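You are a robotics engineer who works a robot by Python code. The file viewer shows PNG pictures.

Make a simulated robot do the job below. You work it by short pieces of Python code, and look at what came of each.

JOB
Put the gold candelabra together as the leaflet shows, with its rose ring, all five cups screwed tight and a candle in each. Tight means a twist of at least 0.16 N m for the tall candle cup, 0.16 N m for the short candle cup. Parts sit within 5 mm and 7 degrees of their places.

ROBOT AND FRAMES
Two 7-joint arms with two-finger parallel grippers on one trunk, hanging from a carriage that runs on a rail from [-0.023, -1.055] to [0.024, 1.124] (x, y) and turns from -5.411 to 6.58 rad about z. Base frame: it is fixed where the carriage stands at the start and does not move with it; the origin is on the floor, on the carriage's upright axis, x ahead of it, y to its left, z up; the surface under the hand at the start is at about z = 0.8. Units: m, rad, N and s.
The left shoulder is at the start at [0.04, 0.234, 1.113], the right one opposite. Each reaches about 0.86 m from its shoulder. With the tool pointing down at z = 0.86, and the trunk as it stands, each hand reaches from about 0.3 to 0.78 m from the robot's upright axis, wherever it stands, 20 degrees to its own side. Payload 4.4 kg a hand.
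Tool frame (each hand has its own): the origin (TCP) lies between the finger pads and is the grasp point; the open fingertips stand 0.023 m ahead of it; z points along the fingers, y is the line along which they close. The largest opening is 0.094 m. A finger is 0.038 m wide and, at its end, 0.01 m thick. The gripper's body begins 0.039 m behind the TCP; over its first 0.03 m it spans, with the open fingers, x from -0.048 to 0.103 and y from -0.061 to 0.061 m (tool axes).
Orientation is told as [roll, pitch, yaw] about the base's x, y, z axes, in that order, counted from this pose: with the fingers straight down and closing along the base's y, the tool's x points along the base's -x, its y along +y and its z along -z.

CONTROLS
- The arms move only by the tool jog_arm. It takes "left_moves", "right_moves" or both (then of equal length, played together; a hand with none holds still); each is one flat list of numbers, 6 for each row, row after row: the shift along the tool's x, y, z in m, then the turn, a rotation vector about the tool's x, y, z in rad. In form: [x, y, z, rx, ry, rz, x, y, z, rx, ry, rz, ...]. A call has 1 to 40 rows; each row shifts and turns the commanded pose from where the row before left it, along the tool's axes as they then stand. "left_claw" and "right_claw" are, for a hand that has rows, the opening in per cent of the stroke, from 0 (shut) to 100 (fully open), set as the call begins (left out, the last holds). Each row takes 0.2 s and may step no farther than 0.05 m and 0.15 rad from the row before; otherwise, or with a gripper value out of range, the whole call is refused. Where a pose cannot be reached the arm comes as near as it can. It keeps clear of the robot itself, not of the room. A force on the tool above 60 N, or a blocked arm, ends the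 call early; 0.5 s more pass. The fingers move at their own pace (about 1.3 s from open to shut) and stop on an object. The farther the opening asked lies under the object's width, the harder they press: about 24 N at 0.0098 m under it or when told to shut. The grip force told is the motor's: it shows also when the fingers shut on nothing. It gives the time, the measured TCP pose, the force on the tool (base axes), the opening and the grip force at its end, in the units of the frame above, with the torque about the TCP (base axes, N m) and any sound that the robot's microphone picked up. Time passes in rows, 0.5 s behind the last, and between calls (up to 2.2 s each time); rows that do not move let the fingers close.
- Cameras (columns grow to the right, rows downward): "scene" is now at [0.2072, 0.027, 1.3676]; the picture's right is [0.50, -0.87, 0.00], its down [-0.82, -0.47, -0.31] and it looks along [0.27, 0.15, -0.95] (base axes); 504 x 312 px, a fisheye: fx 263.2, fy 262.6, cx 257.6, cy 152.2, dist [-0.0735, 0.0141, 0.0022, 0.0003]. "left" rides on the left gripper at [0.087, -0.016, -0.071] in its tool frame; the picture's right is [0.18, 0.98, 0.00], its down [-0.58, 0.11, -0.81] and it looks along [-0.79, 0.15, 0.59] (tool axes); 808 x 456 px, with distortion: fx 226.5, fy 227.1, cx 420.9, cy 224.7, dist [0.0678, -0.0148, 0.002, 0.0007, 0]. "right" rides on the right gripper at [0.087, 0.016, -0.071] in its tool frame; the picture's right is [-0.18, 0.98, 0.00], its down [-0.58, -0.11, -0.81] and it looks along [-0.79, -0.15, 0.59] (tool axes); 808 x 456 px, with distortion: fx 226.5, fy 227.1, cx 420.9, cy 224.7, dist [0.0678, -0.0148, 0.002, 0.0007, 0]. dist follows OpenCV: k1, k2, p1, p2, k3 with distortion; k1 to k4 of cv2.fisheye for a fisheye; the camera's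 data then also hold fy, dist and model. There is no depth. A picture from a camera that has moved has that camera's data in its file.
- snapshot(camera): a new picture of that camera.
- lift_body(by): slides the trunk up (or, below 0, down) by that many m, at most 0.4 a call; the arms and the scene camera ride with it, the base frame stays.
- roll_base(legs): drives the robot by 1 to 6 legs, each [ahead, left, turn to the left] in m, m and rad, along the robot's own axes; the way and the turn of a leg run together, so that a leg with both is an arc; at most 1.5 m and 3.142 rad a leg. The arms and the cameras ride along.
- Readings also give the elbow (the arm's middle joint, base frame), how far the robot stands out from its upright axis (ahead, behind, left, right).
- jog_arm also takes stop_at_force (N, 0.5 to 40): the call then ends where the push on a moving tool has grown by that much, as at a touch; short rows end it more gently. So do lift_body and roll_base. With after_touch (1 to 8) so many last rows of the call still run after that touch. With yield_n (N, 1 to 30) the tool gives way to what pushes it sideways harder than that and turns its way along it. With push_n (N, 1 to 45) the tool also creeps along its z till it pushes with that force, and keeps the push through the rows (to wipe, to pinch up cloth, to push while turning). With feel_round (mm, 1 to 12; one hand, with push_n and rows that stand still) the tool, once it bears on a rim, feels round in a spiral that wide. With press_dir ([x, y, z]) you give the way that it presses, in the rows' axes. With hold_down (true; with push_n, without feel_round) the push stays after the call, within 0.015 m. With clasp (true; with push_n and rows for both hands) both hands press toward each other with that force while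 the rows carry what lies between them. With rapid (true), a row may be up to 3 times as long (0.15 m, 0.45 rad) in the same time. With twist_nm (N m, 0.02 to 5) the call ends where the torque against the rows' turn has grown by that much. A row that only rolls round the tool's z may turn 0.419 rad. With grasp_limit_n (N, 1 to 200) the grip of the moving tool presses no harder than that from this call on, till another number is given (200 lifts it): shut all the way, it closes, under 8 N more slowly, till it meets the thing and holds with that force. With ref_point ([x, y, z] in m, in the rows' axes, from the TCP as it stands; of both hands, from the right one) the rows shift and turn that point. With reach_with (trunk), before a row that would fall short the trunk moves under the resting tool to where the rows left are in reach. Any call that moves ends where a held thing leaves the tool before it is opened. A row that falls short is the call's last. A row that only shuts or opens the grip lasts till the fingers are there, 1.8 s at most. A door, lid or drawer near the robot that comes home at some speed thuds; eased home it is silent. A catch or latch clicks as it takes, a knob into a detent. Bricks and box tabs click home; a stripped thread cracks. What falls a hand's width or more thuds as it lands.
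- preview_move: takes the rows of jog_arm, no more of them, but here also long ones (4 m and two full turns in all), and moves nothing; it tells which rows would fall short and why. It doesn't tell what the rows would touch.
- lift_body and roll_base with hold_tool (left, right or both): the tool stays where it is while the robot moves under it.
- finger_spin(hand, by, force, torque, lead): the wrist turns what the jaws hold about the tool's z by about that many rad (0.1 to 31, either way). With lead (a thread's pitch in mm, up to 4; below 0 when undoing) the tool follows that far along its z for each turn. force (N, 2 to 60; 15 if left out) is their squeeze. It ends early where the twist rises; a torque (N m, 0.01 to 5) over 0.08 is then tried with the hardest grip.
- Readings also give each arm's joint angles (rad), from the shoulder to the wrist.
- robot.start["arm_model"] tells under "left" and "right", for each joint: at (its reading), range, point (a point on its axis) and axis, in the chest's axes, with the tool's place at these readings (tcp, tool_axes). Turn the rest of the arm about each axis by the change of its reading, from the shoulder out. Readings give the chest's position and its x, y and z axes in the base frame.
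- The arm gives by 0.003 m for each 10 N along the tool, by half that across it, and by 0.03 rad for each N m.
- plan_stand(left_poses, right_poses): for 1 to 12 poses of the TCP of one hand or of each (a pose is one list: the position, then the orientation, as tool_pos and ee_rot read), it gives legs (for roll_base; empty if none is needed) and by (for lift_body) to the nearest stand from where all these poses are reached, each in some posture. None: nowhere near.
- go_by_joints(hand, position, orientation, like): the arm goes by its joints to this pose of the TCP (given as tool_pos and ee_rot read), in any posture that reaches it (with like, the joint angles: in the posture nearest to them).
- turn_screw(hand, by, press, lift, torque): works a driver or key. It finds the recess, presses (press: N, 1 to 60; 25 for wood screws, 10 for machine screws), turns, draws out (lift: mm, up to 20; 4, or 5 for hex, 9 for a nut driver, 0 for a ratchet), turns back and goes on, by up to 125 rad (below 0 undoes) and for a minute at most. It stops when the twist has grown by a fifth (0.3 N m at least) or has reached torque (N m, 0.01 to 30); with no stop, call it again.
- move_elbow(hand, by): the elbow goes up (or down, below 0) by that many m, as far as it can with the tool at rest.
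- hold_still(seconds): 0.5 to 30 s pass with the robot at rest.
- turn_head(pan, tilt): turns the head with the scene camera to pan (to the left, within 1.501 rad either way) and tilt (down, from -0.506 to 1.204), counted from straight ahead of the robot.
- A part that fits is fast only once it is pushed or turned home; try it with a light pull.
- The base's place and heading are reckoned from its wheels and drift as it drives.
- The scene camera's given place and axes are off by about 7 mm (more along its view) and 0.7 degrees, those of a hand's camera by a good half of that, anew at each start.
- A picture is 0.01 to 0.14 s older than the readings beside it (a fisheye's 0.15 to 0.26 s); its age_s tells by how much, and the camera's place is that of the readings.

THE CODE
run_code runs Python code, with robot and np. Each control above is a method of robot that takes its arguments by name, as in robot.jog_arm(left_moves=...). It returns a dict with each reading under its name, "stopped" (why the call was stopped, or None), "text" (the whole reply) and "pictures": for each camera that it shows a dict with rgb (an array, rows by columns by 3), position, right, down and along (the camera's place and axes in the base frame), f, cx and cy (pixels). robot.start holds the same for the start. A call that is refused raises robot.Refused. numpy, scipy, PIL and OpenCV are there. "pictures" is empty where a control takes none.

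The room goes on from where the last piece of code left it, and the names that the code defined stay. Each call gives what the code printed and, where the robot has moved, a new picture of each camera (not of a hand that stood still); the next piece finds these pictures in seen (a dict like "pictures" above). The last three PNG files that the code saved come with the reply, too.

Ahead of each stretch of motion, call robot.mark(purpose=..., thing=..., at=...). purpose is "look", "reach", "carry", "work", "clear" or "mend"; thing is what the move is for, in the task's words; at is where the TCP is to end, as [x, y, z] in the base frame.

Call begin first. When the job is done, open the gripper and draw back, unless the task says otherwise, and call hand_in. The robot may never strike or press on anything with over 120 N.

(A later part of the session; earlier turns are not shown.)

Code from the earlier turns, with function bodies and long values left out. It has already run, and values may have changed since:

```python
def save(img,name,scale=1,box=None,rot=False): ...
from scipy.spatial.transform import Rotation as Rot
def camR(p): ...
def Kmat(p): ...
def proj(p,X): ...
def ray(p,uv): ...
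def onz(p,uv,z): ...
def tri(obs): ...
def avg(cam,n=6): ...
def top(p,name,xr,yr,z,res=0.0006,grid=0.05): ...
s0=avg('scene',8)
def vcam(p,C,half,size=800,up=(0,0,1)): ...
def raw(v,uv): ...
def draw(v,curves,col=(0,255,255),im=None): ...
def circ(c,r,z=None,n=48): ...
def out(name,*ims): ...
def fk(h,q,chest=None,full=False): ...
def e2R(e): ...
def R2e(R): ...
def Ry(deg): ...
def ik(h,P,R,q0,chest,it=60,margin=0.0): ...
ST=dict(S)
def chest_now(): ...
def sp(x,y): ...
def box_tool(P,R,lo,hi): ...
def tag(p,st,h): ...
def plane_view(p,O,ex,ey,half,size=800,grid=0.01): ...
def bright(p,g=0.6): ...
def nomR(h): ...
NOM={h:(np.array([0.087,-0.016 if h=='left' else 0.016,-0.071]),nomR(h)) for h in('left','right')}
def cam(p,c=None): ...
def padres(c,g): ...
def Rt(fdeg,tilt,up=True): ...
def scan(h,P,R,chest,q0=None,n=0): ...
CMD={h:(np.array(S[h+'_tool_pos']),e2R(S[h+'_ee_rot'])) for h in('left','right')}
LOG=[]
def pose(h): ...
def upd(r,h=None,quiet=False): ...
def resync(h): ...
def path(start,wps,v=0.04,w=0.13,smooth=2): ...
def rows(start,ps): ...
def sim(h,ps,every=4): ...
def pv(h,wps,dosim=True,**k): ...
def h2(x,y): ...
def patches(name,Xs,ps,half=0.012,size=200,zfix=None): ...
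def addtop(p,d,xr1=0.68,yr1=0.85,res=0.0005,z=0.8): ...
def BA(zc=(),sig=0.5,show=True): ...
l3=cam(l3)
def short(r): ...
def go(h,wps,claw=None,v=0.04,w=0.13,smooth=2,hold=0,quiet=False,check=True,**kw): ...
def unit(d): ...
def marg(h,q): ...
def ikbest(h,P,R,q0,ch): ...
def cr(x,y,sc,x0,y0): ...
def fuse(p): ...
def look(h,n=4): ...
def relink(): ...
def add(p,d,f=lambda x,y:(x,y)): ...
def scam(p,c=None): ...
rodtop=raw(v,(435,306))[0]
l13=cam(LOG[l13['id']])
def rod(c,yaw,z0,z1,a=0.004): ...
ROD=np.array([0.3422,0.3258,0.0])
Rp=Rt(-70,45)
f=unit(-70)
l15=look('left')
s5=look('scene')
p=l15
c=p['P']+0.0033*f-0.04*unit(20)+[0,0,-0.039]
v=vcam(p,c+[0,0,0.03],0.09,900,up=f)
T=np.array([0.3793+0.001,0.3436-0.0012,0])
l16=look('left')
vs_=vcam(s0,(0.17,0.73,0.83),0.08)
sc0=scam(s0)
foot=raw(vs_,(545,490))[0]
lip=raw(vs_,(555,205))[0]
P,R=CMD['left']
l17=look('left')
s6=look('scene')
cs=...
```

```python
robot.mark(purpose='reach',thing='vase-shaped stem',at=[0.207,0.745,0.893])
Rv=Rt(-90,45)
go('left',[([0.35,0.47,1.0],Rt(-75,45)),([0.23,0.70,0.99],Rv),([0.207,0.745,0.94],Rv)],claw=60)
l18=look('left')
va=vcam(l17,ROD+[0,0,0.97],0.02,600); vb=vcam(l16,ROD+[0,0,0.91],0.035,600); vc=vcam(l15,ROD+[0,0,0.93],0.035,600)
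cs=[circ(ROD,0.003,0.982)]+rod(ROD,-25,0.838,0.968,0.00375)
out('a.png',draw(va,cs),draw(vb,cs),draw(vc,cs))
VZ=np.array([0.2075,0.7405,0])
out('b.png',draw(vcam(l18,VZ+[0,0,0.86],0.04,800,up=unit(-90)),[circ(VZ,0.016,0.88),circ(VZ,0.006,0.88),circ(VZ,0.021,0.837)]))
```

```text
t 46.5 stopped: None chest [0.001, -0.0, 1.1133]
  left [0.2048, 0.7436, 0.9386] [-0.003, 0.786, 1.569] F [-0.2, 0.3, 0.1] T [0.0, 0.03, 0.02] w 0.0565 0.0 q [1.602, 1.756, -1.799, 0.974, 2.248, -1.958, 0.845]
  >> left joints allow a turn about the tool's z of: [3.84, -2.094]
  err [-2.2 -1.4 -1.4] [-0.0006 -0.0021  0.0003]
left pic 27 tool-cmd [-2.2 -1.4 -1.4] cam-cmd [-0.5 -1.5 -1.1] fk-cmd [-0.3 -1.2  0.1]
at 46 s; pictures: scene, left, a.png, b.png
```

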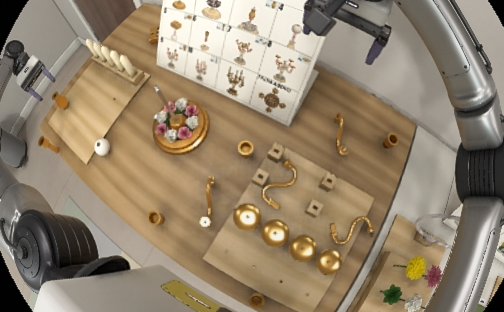

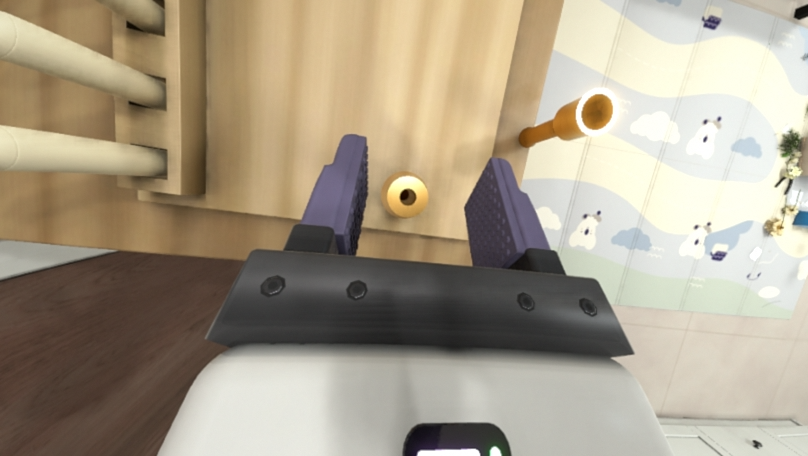

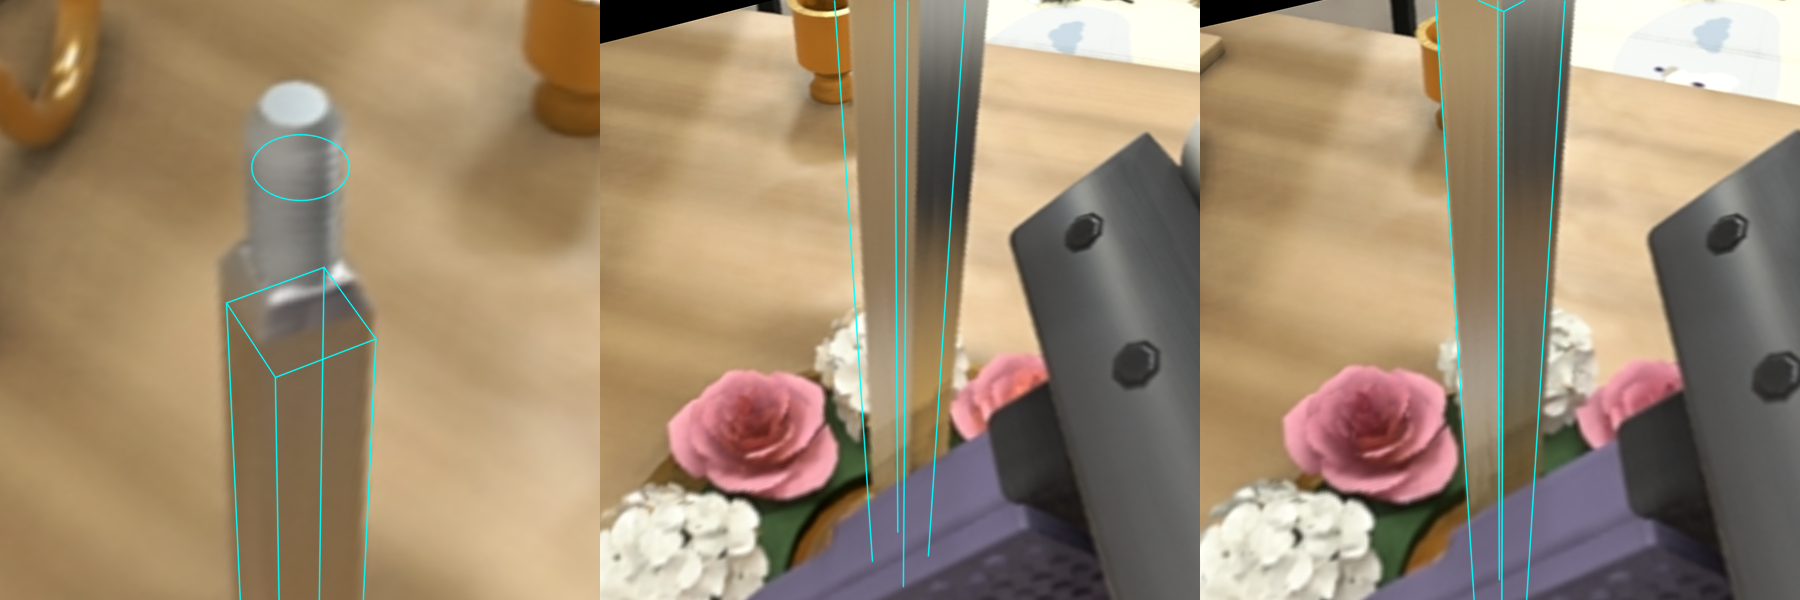

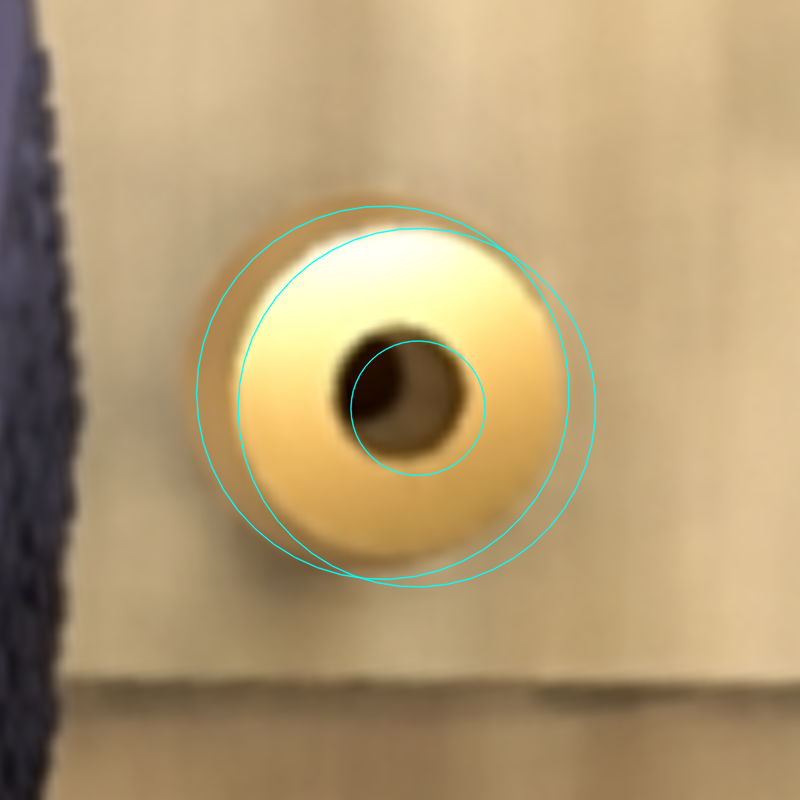

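```python
print('stud top',tri([(cam(LOG[l13['id']]),rodtop),(l17,raw(va,(295,104))[0])]))
G=np.array([0.2091+0.0007,0.739+0.0045+0.001,0.8955])
go('left',[(G,Rv)],claw=48,v=0.02)
l19=look('left')
go('left',[],claw=0,hold=1,grasp_limit_n=20)
l20=look('left')
VZ=np.array([0.2091,0.739,0]); cs=[circ(VZ,0.015,0.88),circ(VZ,0.006,0.88)]
va=vcam(l19,VZ+[0,0,0.88],0.035,700,up=unit(-90)); vb=vcam(l20,VZ+[0,0,0.88],0.035,700,up=unit(-90))
out('a.png',draw(va,cs),draw(vb,cs))
```

```text
stud top (array([0.3423, 0.3257, 0.9869]), [array([ 0. , -0.4]), array([-0.5,  0.8])])
t 47.8 stopped: None chest [0.0011, -0.0, 1.1133]
  left [0.2083, 0.745, 0.8936] [-0.001, 0.786, 1.569] F [-0.7, 1.0, -0.1] T [0.02, 0.02, -0.01] w 0.0446 0.0 q [1.543, 1.698, -1.955, 0.913, 2.354, -1.85, 0.728]
  >> left joints allow a turn about the tool's z of: [3.84, -2.269]
  err [-1.5  0.5 -1.9] [-0.0006 -0.0007 -0.0011]
left pic 28 tool-cmd [-1.5  0.5 -1.9] cam-cmd [ 0.1  1.4 -2. ] fk-cmd [ 0.2  0.2 -2.2]
t 48.9 stopped: None chest [0.001, -0.0001, 1.1133]
  left [0.2081, 0.7449, 0.8935] [-0.001, 0.786, 1.569] F [0.6, 0.7, -0.1] T [-0.02, -0.03, 0.0] w 0.0294 18.1 q [1.543, 1.698, -1.955, 0.913, 2.354, -1.848, 0.728]
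  >> left joints allow a turn about the tool's z of: [3.84, -2.269]
  err [-1.7  0.4 -2. ] [-0.0006 -0.0007 -0.0011]
left pic 29 tool-cmd [-1.7  0.4 -2. ] cam-cmd [-0.1  1.4 -2. ] fk-cmd [ 0.2  0.3 -2.5]
at 49 s; pictures: scene, left, a.png
```

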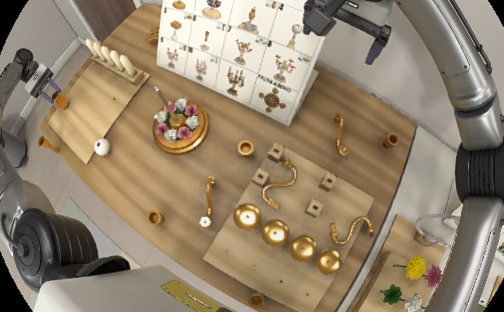

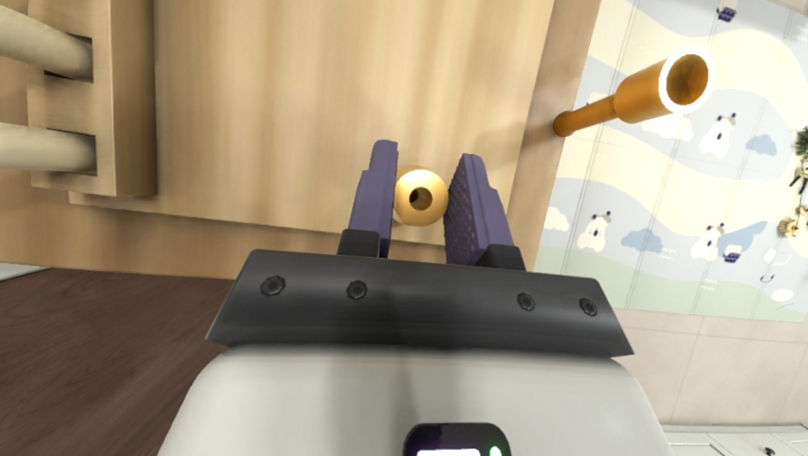

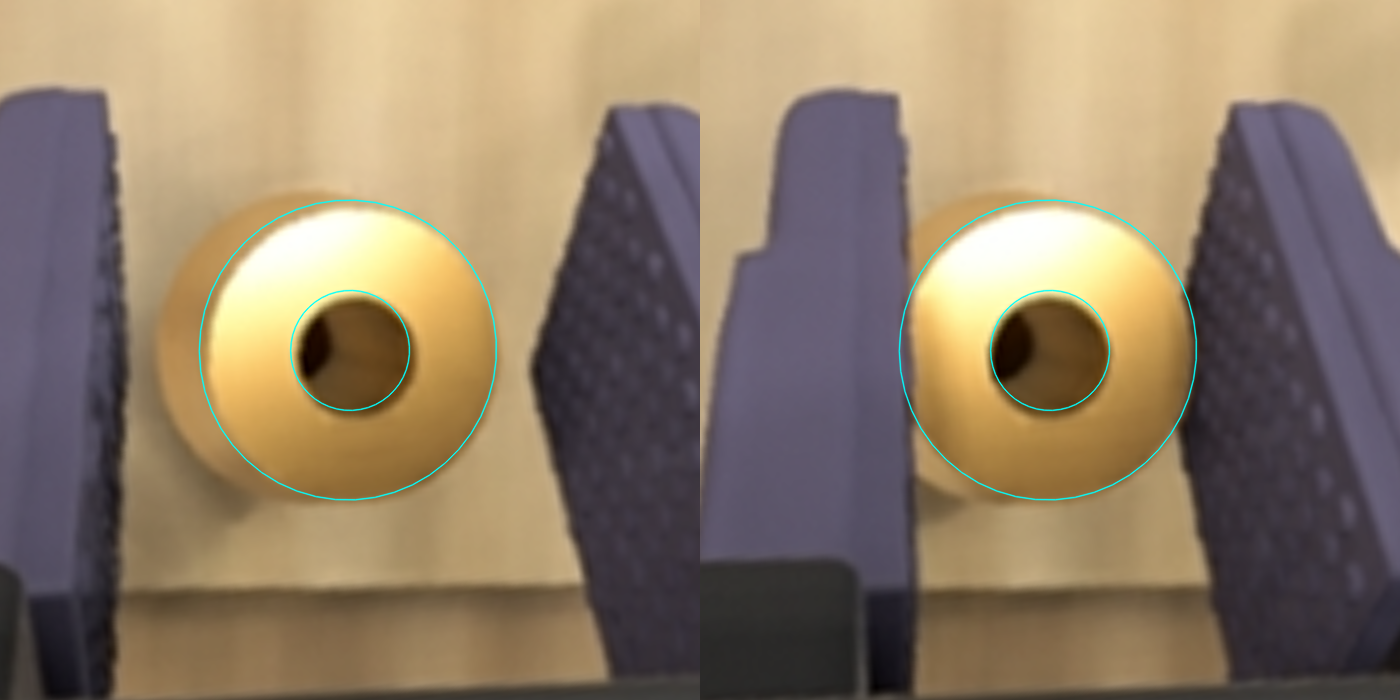

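```python
FKO={'left':np.array([0.00075,-0.00045,0]),'right':np.zeros(3)}
def fuse(p):
    h=p['hand']; t,M=NOM[h]
    Rc=p['rep'][1]@M.T; Rs=[p['R0'],Rc]+([p['fk'][1]] if 'fk' in p else []); Rm=Rot.from_matrix(Rs).mean().as_matrix()
    Pc=p['rep'][0]-Rm@t
    p['R']=Rm; p['P']=np.mean([p['P0'],Pc]+([p['fk'][0]-FKO[h]] if 'fk' in p else []),0); p['Pc']=Pc; p['Rc']=Rc
for p in LOG:
    if 'hand' in p: fuse(p)
ROD=np.array([0.3421,0.3259,0])
robot.mark(purpose='carry',thing='vase-shaped stem',at=[0.342,0.331,0.925])
P,R=CMD['left']; f=unit(-90)
T=ROD-0.0057*f
go('left',[(P+[0,0,0.05],R,0.02),([0.25,0.60,1.03],Rv),(T+[0,0.06,1.087],Rv),(T+[0,0,1.086],Rv,0.02)],v=0.035)
l21=look('left'); s7=look('scene')
def heldc(p,off): return p['P']+p['R']@off
off=Rv.T@(0.0057*f+[0,0,-0.0135]); c=heldc(l21,off); print('vase top',c,'minus rod',c[:2]-ROD[:2])
va=vcam(l21,c,0.035,800,up=f); vb=vcam(scam(s7),ROD+[0,0,1.02],0.07,800)
cs=[circ(c,0.015),circ(c,0.006),circ(c,0.015,c[2]-0.071),circ(c,0.021,c[2]-0.045)]
out('a.png',draw(va,[circ(ROD,0.003,0.987)],(255,0,0),draw(va,cs)),draw(vb,[circ(ROD,0.003,0.987)],(255,0,0),draw(vb,cs)))
```

```text
t 53.4 stopped: None chest [0.001, -0.0001, 1.1134]
  left [0.3438, 0.3321, 1.0841] [-0.001, 0.786, 1.569] F [-0.3, -0.3, -2.4] T [0.01, 0.0, 0.0] w 0.0291 19.1 q [1.653, 1.573, -1.384, 2.189, 2.36, -1.311, 2.187]
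  >> left joints allow a turn about the tool's z of: [5.061, -0.698]
  err [ 1.7  0.5 -1.9] [-0.0006 -0.0007 -0.0011]
left pic 30 tool-cmd [ 1.7  0.5 -1.9] cam-cmd [ 1.4  1.5 -3.5] fk-cmd [ 1.9 -0.1 -3.4]
vase top [0.3437 0.3269 1.0698] minus rod [0.0016 0.001 ]
at 53 s; pictures: scene, left, a.png
```

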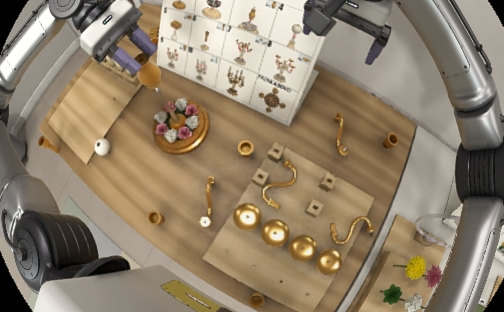

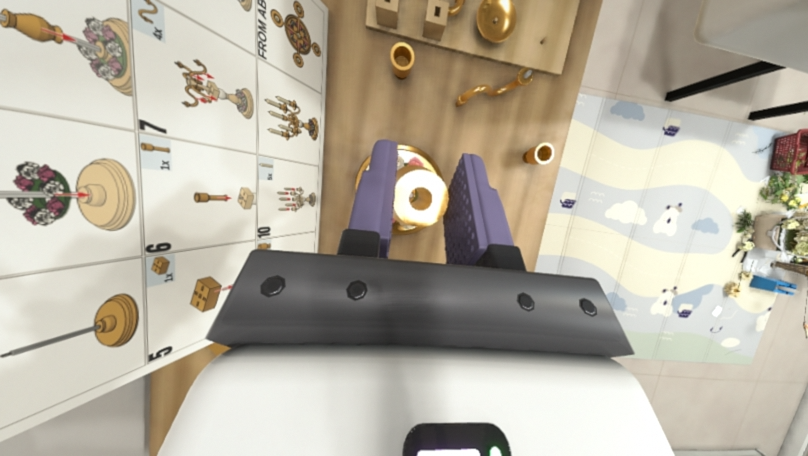

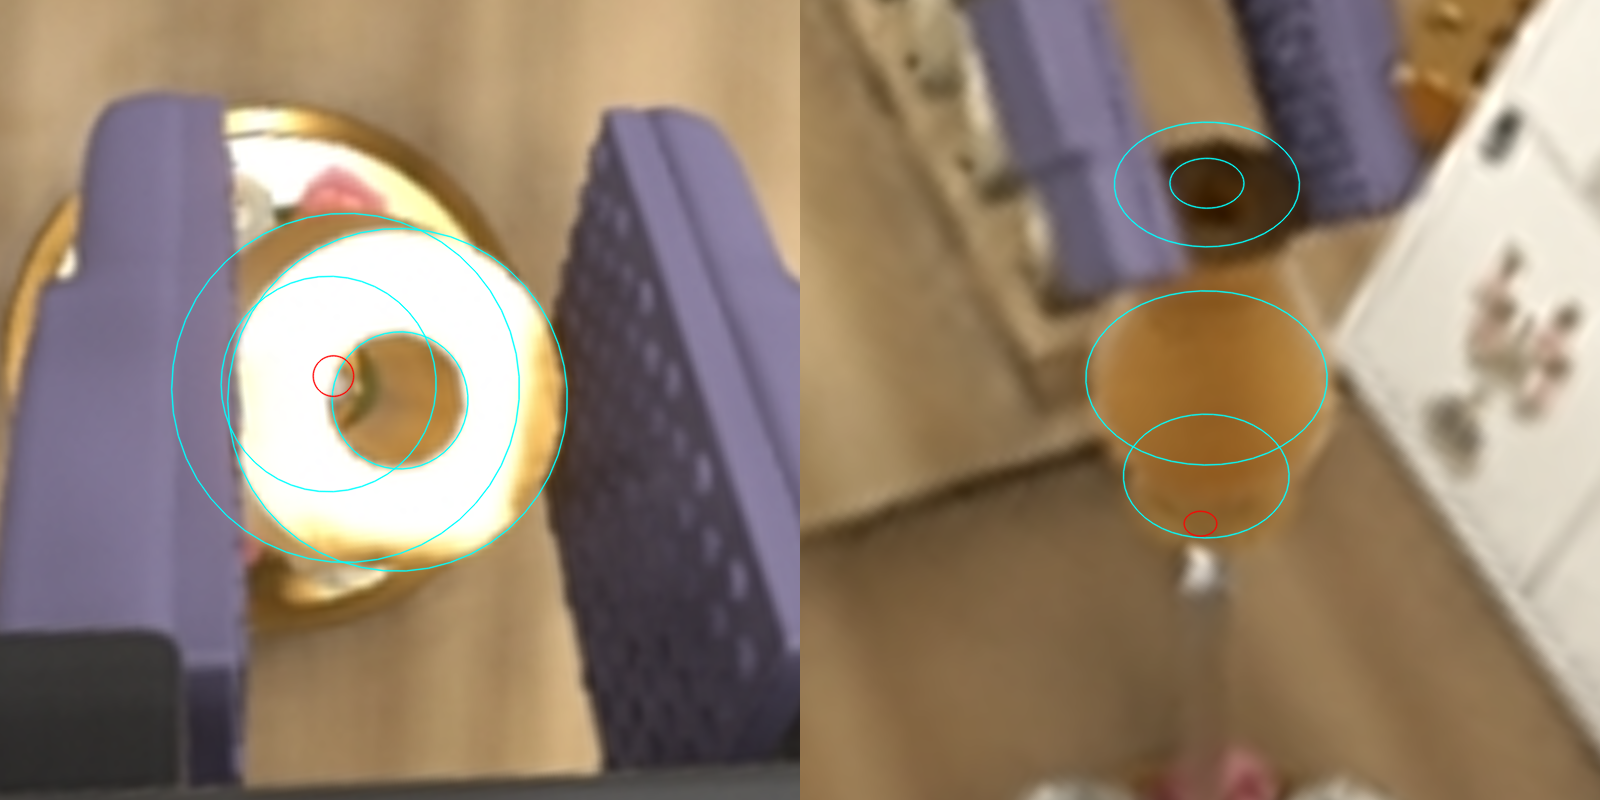

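```python
P,R=CMD['left']; P=P+[-0.0014,-0.0009,0]
r=go('left',[([P[0],P[1],1.078],R),([P[0],P[1],1.04],R)],v=0.005,smooth=0,stop_at_force=5)
l22=look('left'); c=heldc(l22,off); print(c[:2]-ROD[:2])
va=vcam(l22,c,0.035,700,up=f); cs=[circ(c,0.015),circ(c,0.006)]
out('a.png',draw(va,[circ(ROD,0.003,0.987)],(255,0,0),draw(va,cs)))
```

```text
t 55.3 stopped: stopped in row 7 (left hand): the force on the tool changed by as much as was asked; the commanded pose now lies on the row's line, as far along as the tool got chest [0.0011, -0.0001, 1.1133]
  left [0.341, 0.3281, 1.0595] [-0.004, 0.784, 1.564] F [0.0, 0.2, 0.4] T [-0.01, -0.05, 0.02] w 0.0291 18.7 q [1.606, 1.588, -1.408, 2.218, 2.328, -1.26, 2.154]
  >> left joints allow a turn about the tool's z of: [5.061, -0.698] | stopped in row 7 (left hand): the force on the tool changed by as much as was asked; the commanded pose now lies on the row's line, as far along as the tool got
  err [0. 0. 0.] [0. 0. 0.]
left pic 32 tool-cmd [0. 0. 0.] cam-cmd [ 0.5  0.5 -0.9] fk-cmd [0.4 0.  0.1]
[-0.0009 -0.0033]
at 55 s; pictures: scene, left, a.png
```

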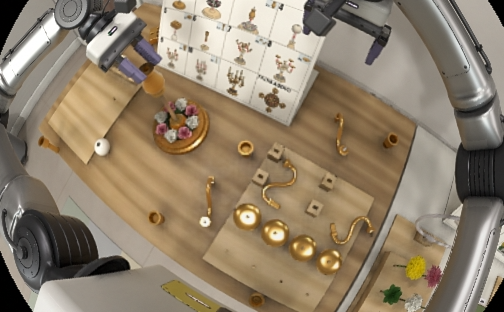

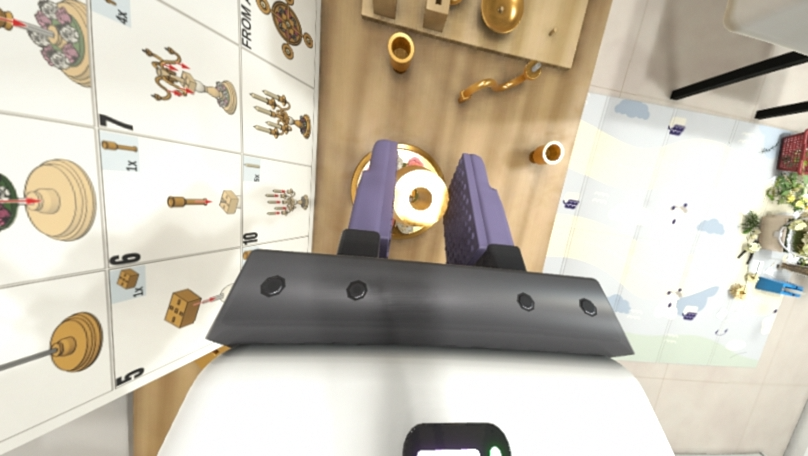

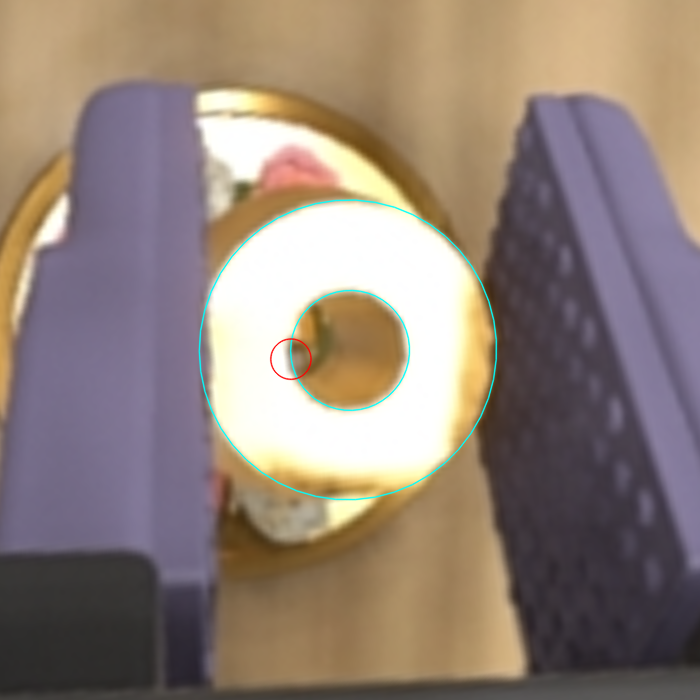

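```python
def go(h,wps,claw=None,v=0.04,w=0.13,smooth=2,hold=0,quiet=False,check=True,**kw):
    ps=path(CMD[h],wps,v,w,smooth) if wps else []
    if check and ps:
        pp=ps if len(ps)<=40 else ps[1::2]+[ps[-1]]
        t=robot.preview_move(**{h+'_moves':rows(CMD[h],pp)})['text']
        if 'every row is in reach' not in t: raise RuntimeError('PREVIEW: '+t)
    ps=ps+[ps[-1] if ps else CMD[h]]*hold
    while ps:
        part,ps=ps[:40],ps[40:]
        a={h+'_moves':rows(CMD[h],part)}
        if claw is not None: a[h+'_claw']=float(claw)
        r=robot.jog_arm(**a,**kw); upd(r,h,quiet or bool(ps))
        if short(r): resync(h); raise RuntimeError('SHORT: '+r['text'])
        if r['stopped']:
            import re
            m=re.search(r'row (\d+)',r['stopped'])
            if m and "row's line" in r['stopped']:
                i=int(m.group(1))-1; A=([CMD[h]]+part)[i]; B=part[i]; d=B[0]-A[0]; n=np.linalg.norm(d)
                if n>1e-5: CMD[h]=(A[0]+d/n*((pose(h)[0]-A[0])@d/n),B[1])
                else: CMD[h]=(B[0],pose(h)[1])
            else: resync(h)
            if ps: print('STOP',r['stopped'])
            break
        CMD[h]=part[-1]
        if any(k in kw for k in('push_n','yield_n')): resync(h)
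    P,R=pose(h)
    if not quiet: print('  err',np.round((P-CMD[h][0])*1000,1),np.round(Rot.from_matrix(R@CMD[h][1].T).as_rotvec(),4))
    return r
def upd(r,h=None,quiet=False):
    for k,v in r.items():
        if k not in('pictures',): ST[k]=v
    if not quiet:
        hs=('left','right') if h is None else (h,)
        print('t',r.get('time'),'STOP '+r['stopped'][:110] if r.get('stopped') else '','chest z',r['chest position'][2])
        for g in hs: print(' ',g,r[g+'_tool_pos'],r[g+'_ee_rot'],'F',r[g+'_ft_force'],'T',r[g+'_torque'],'w',r[g+'_gripper_width'],r[g+'_gripper_force'],'q',np.round(r[g+'_joint angles'],2))
        known=('left_','right_','time','trunk travel','robot x','stands out','chest ','head pan','left joints allow','right joints allow','stopped in row')
        ex=[l for l in r['text'].split('\n') if l and not l.startswith(known)]
        if ex: print('  >>',' | '.join(ex))
    return r
CMD['left']=(np.array([P[0],P[1],1.0595]),Rv)
P=CMD['left'][0]+[0.0008,0.0028,0]
r=go('left',[(P,Rv),([P[0],P[1],1.035],Rv)],v=0.004,smooth=0,stop_at_force=6)
l23=look('left'); c=heldc(l23,off); print(c[:2]-ROD[:2])
```

```text
t 57.0  chest z 1.1134
  left [0.3409, 0.3319, 1.0364] [-0.006, 0.785, 1.565] F [2.5, -0.5, -0.2] T [0.0, -0.14, 0.03] w 0.0291 18.4 q [ 1.56  1.6  -1.44  2.22  2.3  -1.22  2.1 ]
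  err [-0.6 -1.6  1.4] [ 0.0004 -0.0042 -0.0016]
left pic 33 tool-cmd [-0.6 -1.6  1.4] cam-cmd [-0.1 -0.4  0.4] fk-cmd [ 0.2 -1.2  1.8]
[-0.0009  0.0009]
at 57 s; pictures: scene, left
```

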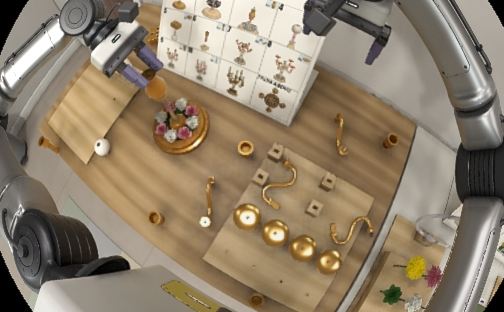

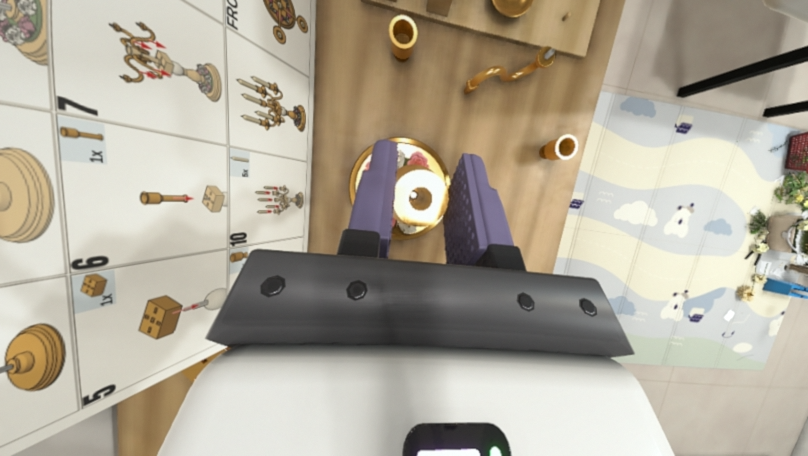

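```python
P=CMD['left'][0]+[0.001,-0.0003,0]
r=go('left',[([P[0],P[1],1.03],Rv),([P[0],P[1],0.915],Rv)],v=0.005,smooth=0,stop_at_force=6)
l24=look('left'); c=heldc(l24,off); print(c[:2]-ROD[:2])
```

```text
t 62.6 STOP stopped in row 25 (left hand): the force on the tool changed by as much as was asked; the commanded pose now l chest z 1.1133
  left [0.3409, 0.3309, 0.925] [-0.001, 0.787, 1.566] F [-0.2, -0.3, 0.8] T [-0.01, -0.04, -0.02] w 0.0291 19.1 q [ 1.34  1.58 -1.59  2.2   2.18 -0.99  1.9 ]
  err [-1.6 -2.3  0. ] [-0.0016 -0.0007 -0.0041]
left pic 34 tool-cmd [-1.6 -2.3  0. ] cam-cmd [ 0.5 -0.9 -2.2] fk-cmd [-0.8 -1.5 -1.9]
[-0.0001 -0.    ]
at 63 s; pictures: scene, left
```

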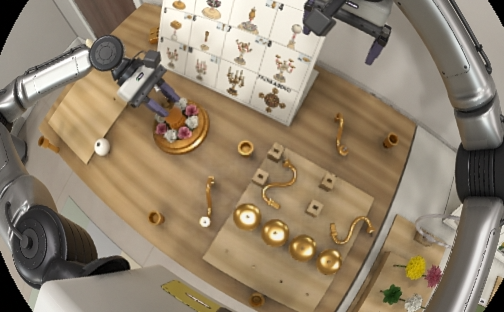

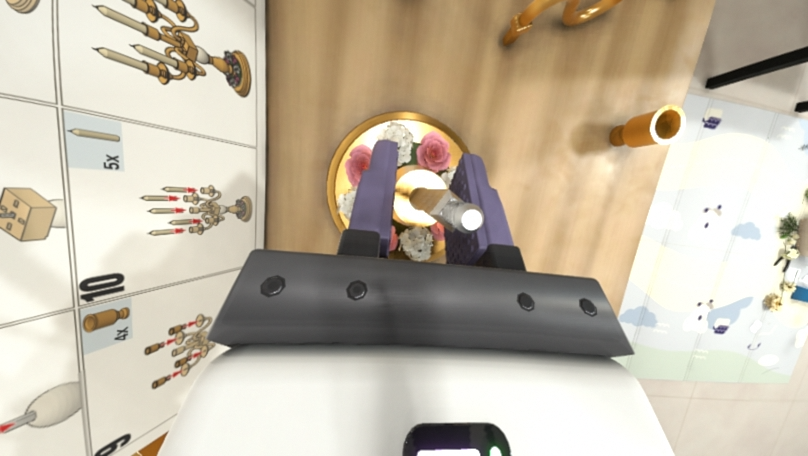

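```python
robot.mark(purpose='clear',thing='vase-shaped stem',at=[0.34,0.39,0.95])
go('left',[],claw=70,hold=1,quiet=True)
P,R=CMD['left']
robot.mark(purpose='reach',thing='white ball',at=[0.184,0.488,0.84])
go('left',[(P+[0,0.055,0.02],Rv,0.025),([0.21,0.47,0.94],Rv),([0.184,0.488,0.89],Rv)],v=0.035)
l25=look('left')
B=np.array([0.1842,0.4833,0.84])
va=vcam(l25,B,0.04,700,up=f); vb=vcam(cam(LOG[l3['id']]),B-[0,0,0.017],0.04,700)
cs=[circ(B,0.006),circ(B,0.023,0.822)]
out('a.png',draw(va,cs),draw(vb,cs))
```

```text
t 66.5  chest z 1.1176
  left [0.1829, 0.4888, 0.8908] [-0.001, 0.786, 1.571] F [0.4, 0.2, -0.6] T [0.01, 0.03, -0.01] w 0.0659 0.0 q [ 1.33  2.08 -1.8   2.08  2.29 -1.25  1.26]
  err [-1.1  0.8  0.8] [-0.0006 -0.0007  0.0009]
left pic 35 tool-cmd [-1.1  0.8  0.8] cam-cmd [-2.  -0.7 -0.8] fk-cmd [-2.2 -0.   1.5]
at 67 s; pictures: scene, left, a.png
```

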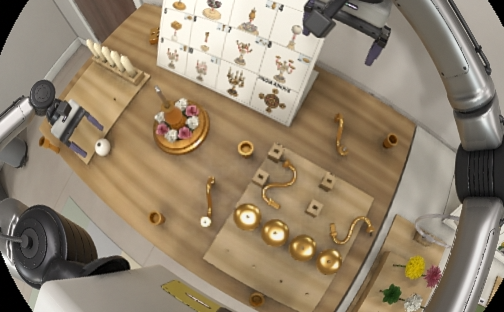

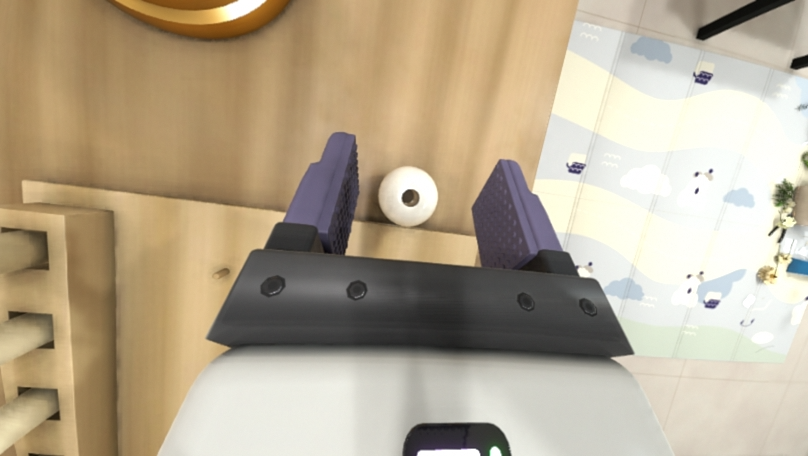

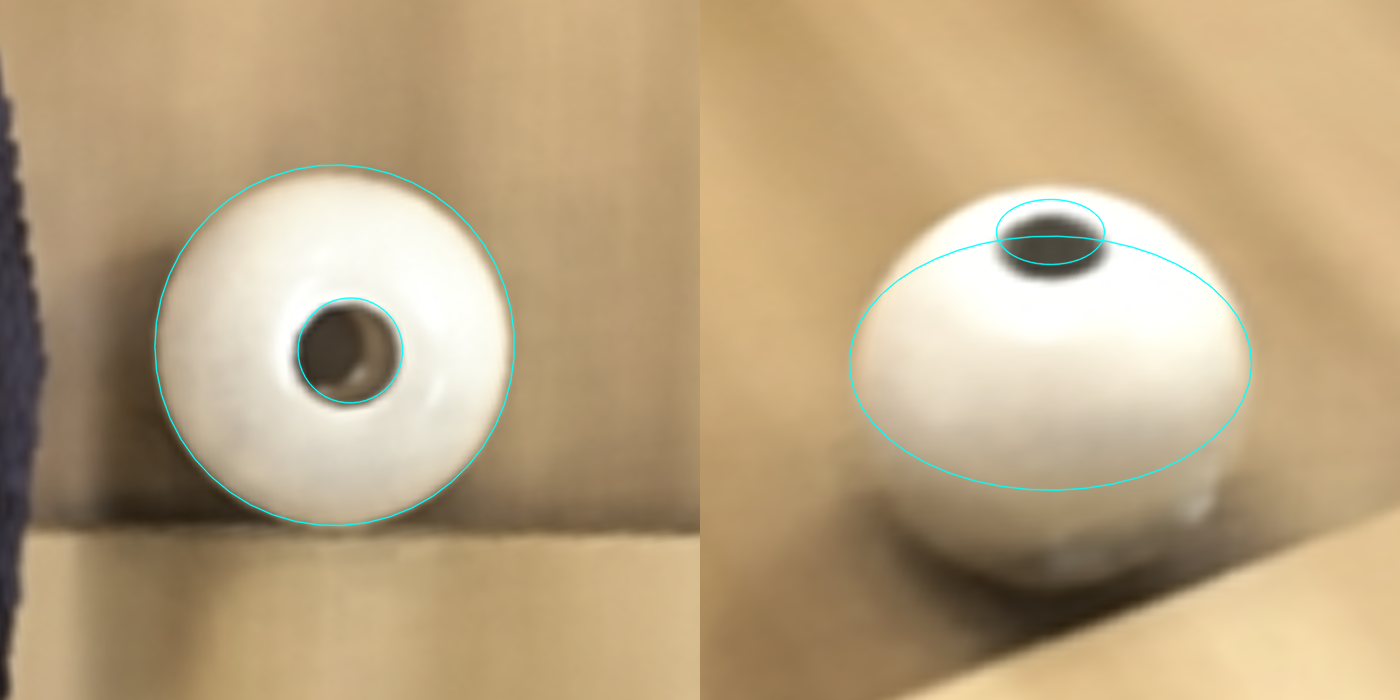

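```python
G=np.array([0.1844+0.0012,0.4838+0.0045,0.837])
go('left',[(G,Rv)],claw=62,v=0.02)
go('left',[],claw=0,hold=1,grasp_limit_n=20)
l26=look('left')
va=vcam(l26,B,0.035,700,up=f)
out('a.png',draw(va,[circ([0.1844,0.4838,0.839],0.006),circ([0.1844,0.4838,0.82],0.022)]))
print(l26['P'])
```

```text
t 67.9  chest z 1.1172
  left [0.1845, 0.4873, 0.8362] [0.001, 0.786, 1.571] F [-0.1, -0.3, 0.1] T [0.01, 0.02, -0.04] w 0.058 0.1 q [ 1.35  1.99 -1.97  2.01  2.27 -1.14  1.18]
  err [-1.1 -1.  -0.8] [-0.0006  0.0007 -0.0005]
t 69.1  chest z 1.1172
  left [0.1842, 0.4874, 0.8359] [0.001, 0.786, 1.571] F [-0.4, -1.2, -0.3] T [-0.01, -0.04, 0.01] w 0.0412 19.0 q [ 1.35  1.99 -1.97  2.01  2.27 -1.14  1.18]
  err [-1.4 -0.9 -1.1] [-0.0006  0.0007 -0.0005]
left pic 36 tool-cmd [-1.4 -0.9 -1.1] cam-cmd [-1.   0.4 -2.4] fk-cmd [ 1.1 -0.6 -1. ]
[0.1844 0.488  0.8352]
at 69 s; pictures: scene, left, a.png
```

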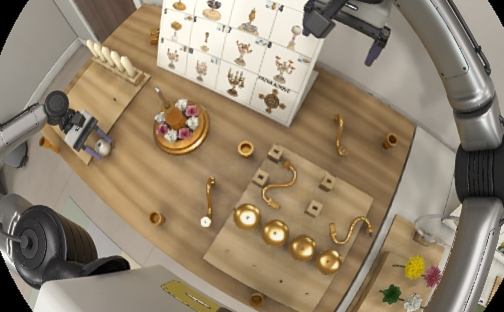

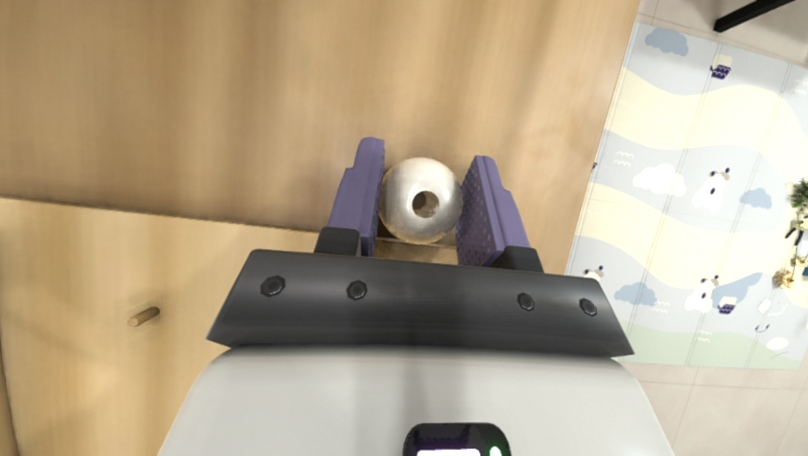

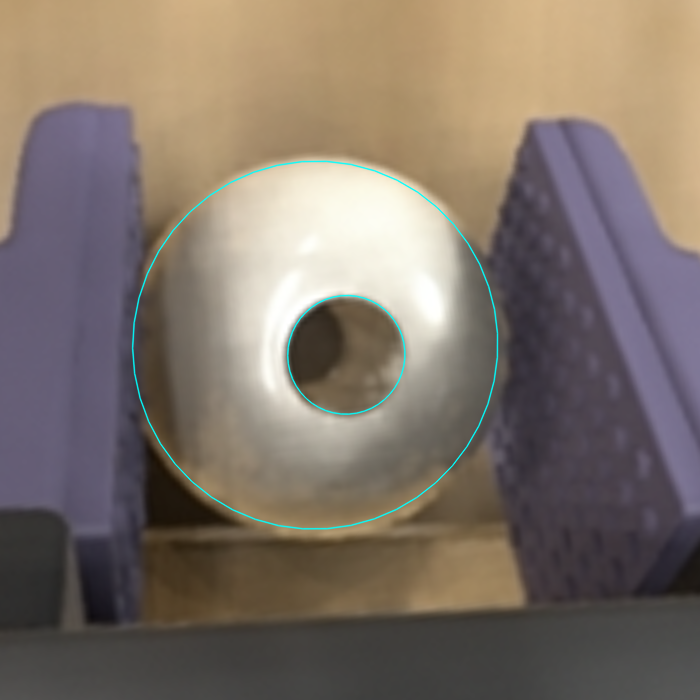

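```python
off=l26['R'].T@(np.array([0.1844,0.4838,0.839])-l26['P'])
robot.mark(purpose='carry',thing='white ball',at=[0.342,0.330,0.946])
P,R=CMD['left']; T=ROD+[0.0004,0.0042+0.0015,0]
go('left',[(P+[0,0,0.06],R,0.025),([0.30,0.38,1.055],Rv),(T+[0,0,1.06],Rv),(T+[0,0,1.03],Rv,0.012)],v=0.035)
l27=look('left'); c=heldc(l27,off); print(c,c[:2]-ROD[:2])
va=vcam(l27,c,0.03,700,up=f); cs=[circ(c,0.006),circ(c,0.006,c[2]-0.039)]
out('a.png',draw(va,[circ(ROD,0.0021,0.987)],(255,0,0),draw(va,cs)))
```

```text
t 72.6  chest z 1.1145
  left [0.3428, 0.3307, 1.0294] [0.001, 0.786, 1.571] F [-0.1, -0.8, -0.5] T [0.04, -0.03, -0.01] w 0.0412 19.5 q [ 1.38  1.6  -1.29  2.22  2.29 -1.2   2.09]
  err [ 0.3 -0.9 -0.6] [-0.0006  0.0007 -0.0005]
left pic 37 tool-cmd [ 0.3 -0.9 -0.6] cam-cmd [ 1.1 -2.2 -1.4] fk-cmd [ 0.2 -1.  -0.7]
[0.3432 0.3258 1.0327] [ 0.0011 -0.0001]
at 73 s; pictures: scene, left, a.png
```

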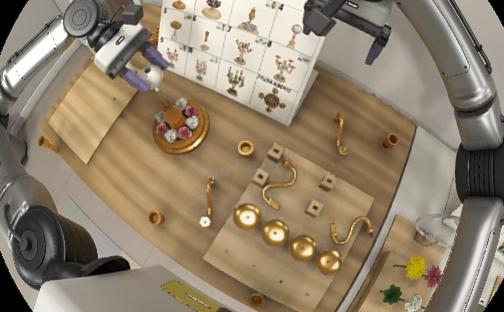

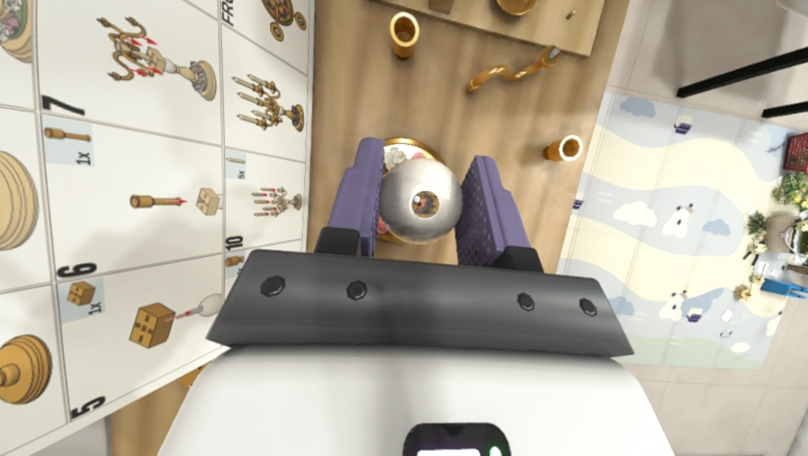

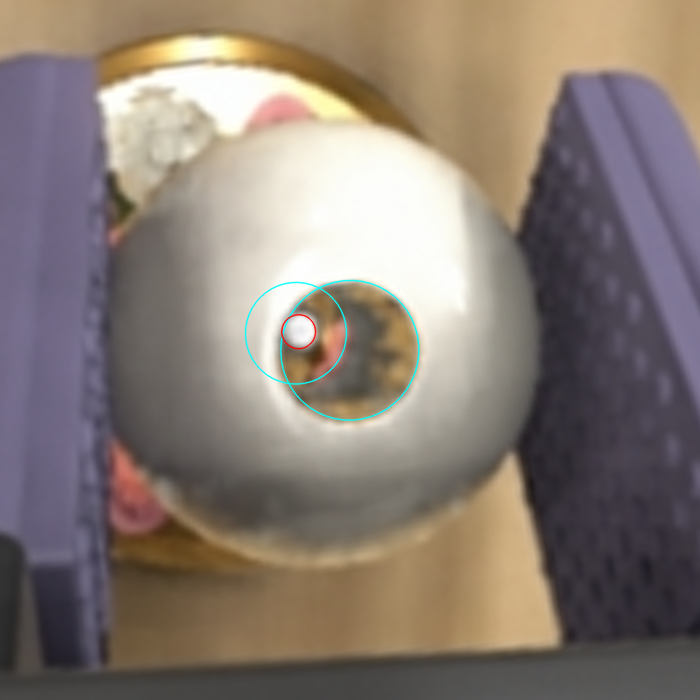

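```python
P=CMD['left'][0]+[-0.0007,0.0003,0]
r=go('left',[([P[0],P[1],1.024],Rv),([P[0],P[1],0.938],Rv)],v=0.005,smooth=0,stop_at_force=6)
l28=look('left'); c=heldc(l28,off); print(c,c[:2]-ROD[:2])
```

```text
t 77.0 STOP stopped in row 19 (left hand): the force on the tool changed by as much as was asked; the commanded pose now l chest z 1.1144
  left [0.3408, 0.3304, 0.9467] [-0.001, 0.786, 1.571] F [-0.5, 0.2, 0.9] T [-0.03, -0.01, -0.01] w 0.0412 18.6 q [ 1.22  1.59 -1.4   2.22  2.2  -1.03  1.94]
  err [-1.  -1.5  0. ] [-0.0006 -0.0007  0.0009]
left pic 38 tool-cmd [-1.  -1.5  0. ] cam-cmd [ 0.1 -1.9 -2. ] fk-cmd [-0.7 -0.8 -0.8]
[0.3414 0.326  0.9494] [-0.0007  0.0001]
at 77 s; pictures: scene, left
```

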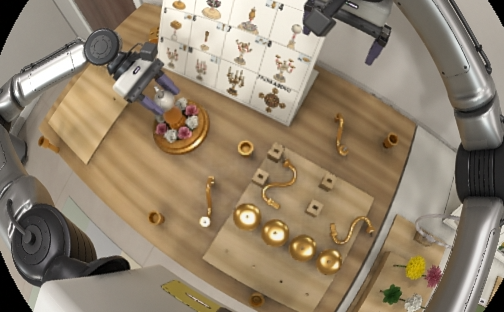

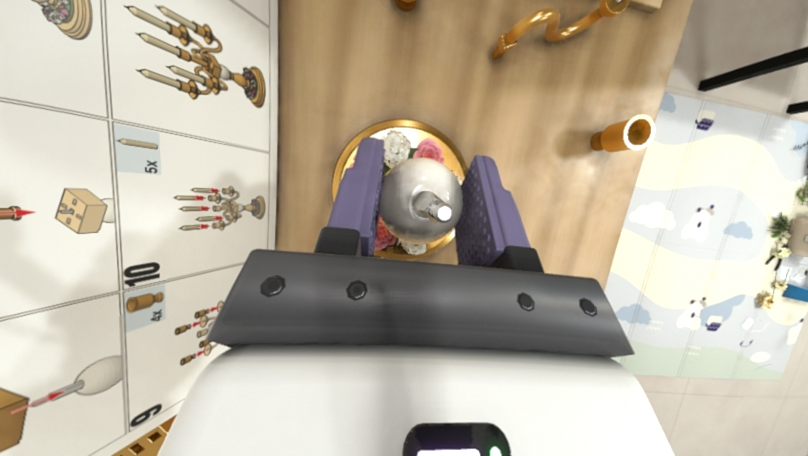

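```python
ims=[];VV=[]
for p in(l24,l28,cam(LOG[l17['id']])):
    v=vcam(p,ROD+[0,0,0.965],0.016,600,up=unit(-90) if p is not None and p['id']!=l17['id'] else (0,0,1)); VV.append(v)
    ims.append(draw(v,[circ(ROD,0.0021,0.987)]+rod(ROD,-25,0.95,0.9715,0.004)))
out('a.png',*ims); out('b.png',*VV)
H=np.array([0.561,0.592,0])
for th in(35,45):
    Rh=Rt(-49,th); ps=path(CMD['left'],[([0.34,0.42,1.0],Rv),([0.5,0.64,1.02],Rh),(H+[0,0,0.92],Rh),(H+[0,0,0.835],Rh)])
    sim('left',ps,100); print(robot.preview_move(left_moves=rows(CMD['left'],ps))['text'])
```

```text
0 [0.3416 0.3407 0.952 ] [ 1.23  1.61 -1.39  2.2   2.22 -1.06  1.92] 0.0 elbow [0.06 0.61 1.11]
16 [0.561 0.592 0.835] [ 1.11  1.18 -1.31  1.    2.12 -1.08  1.87] 0.0002 elbow [0.2  0.57 1.05]
every row is in reach
0 [0.3416 0.3407 0.952 ] [ 1.23  1.61 -1.39  2.2   2.22 -1.06  1.92] 0.0 elbow [0.06 0.61 1.11]
16 [0.561 0.592 0.835] [ 1.07  1.19 -1.33  0.96  2.37 -1.04  1.7 ] 0.0002 elbow [0.19 0.57 1.04]
every row is in reach
at 77 s; pictures: scene, a.png, b.png
```

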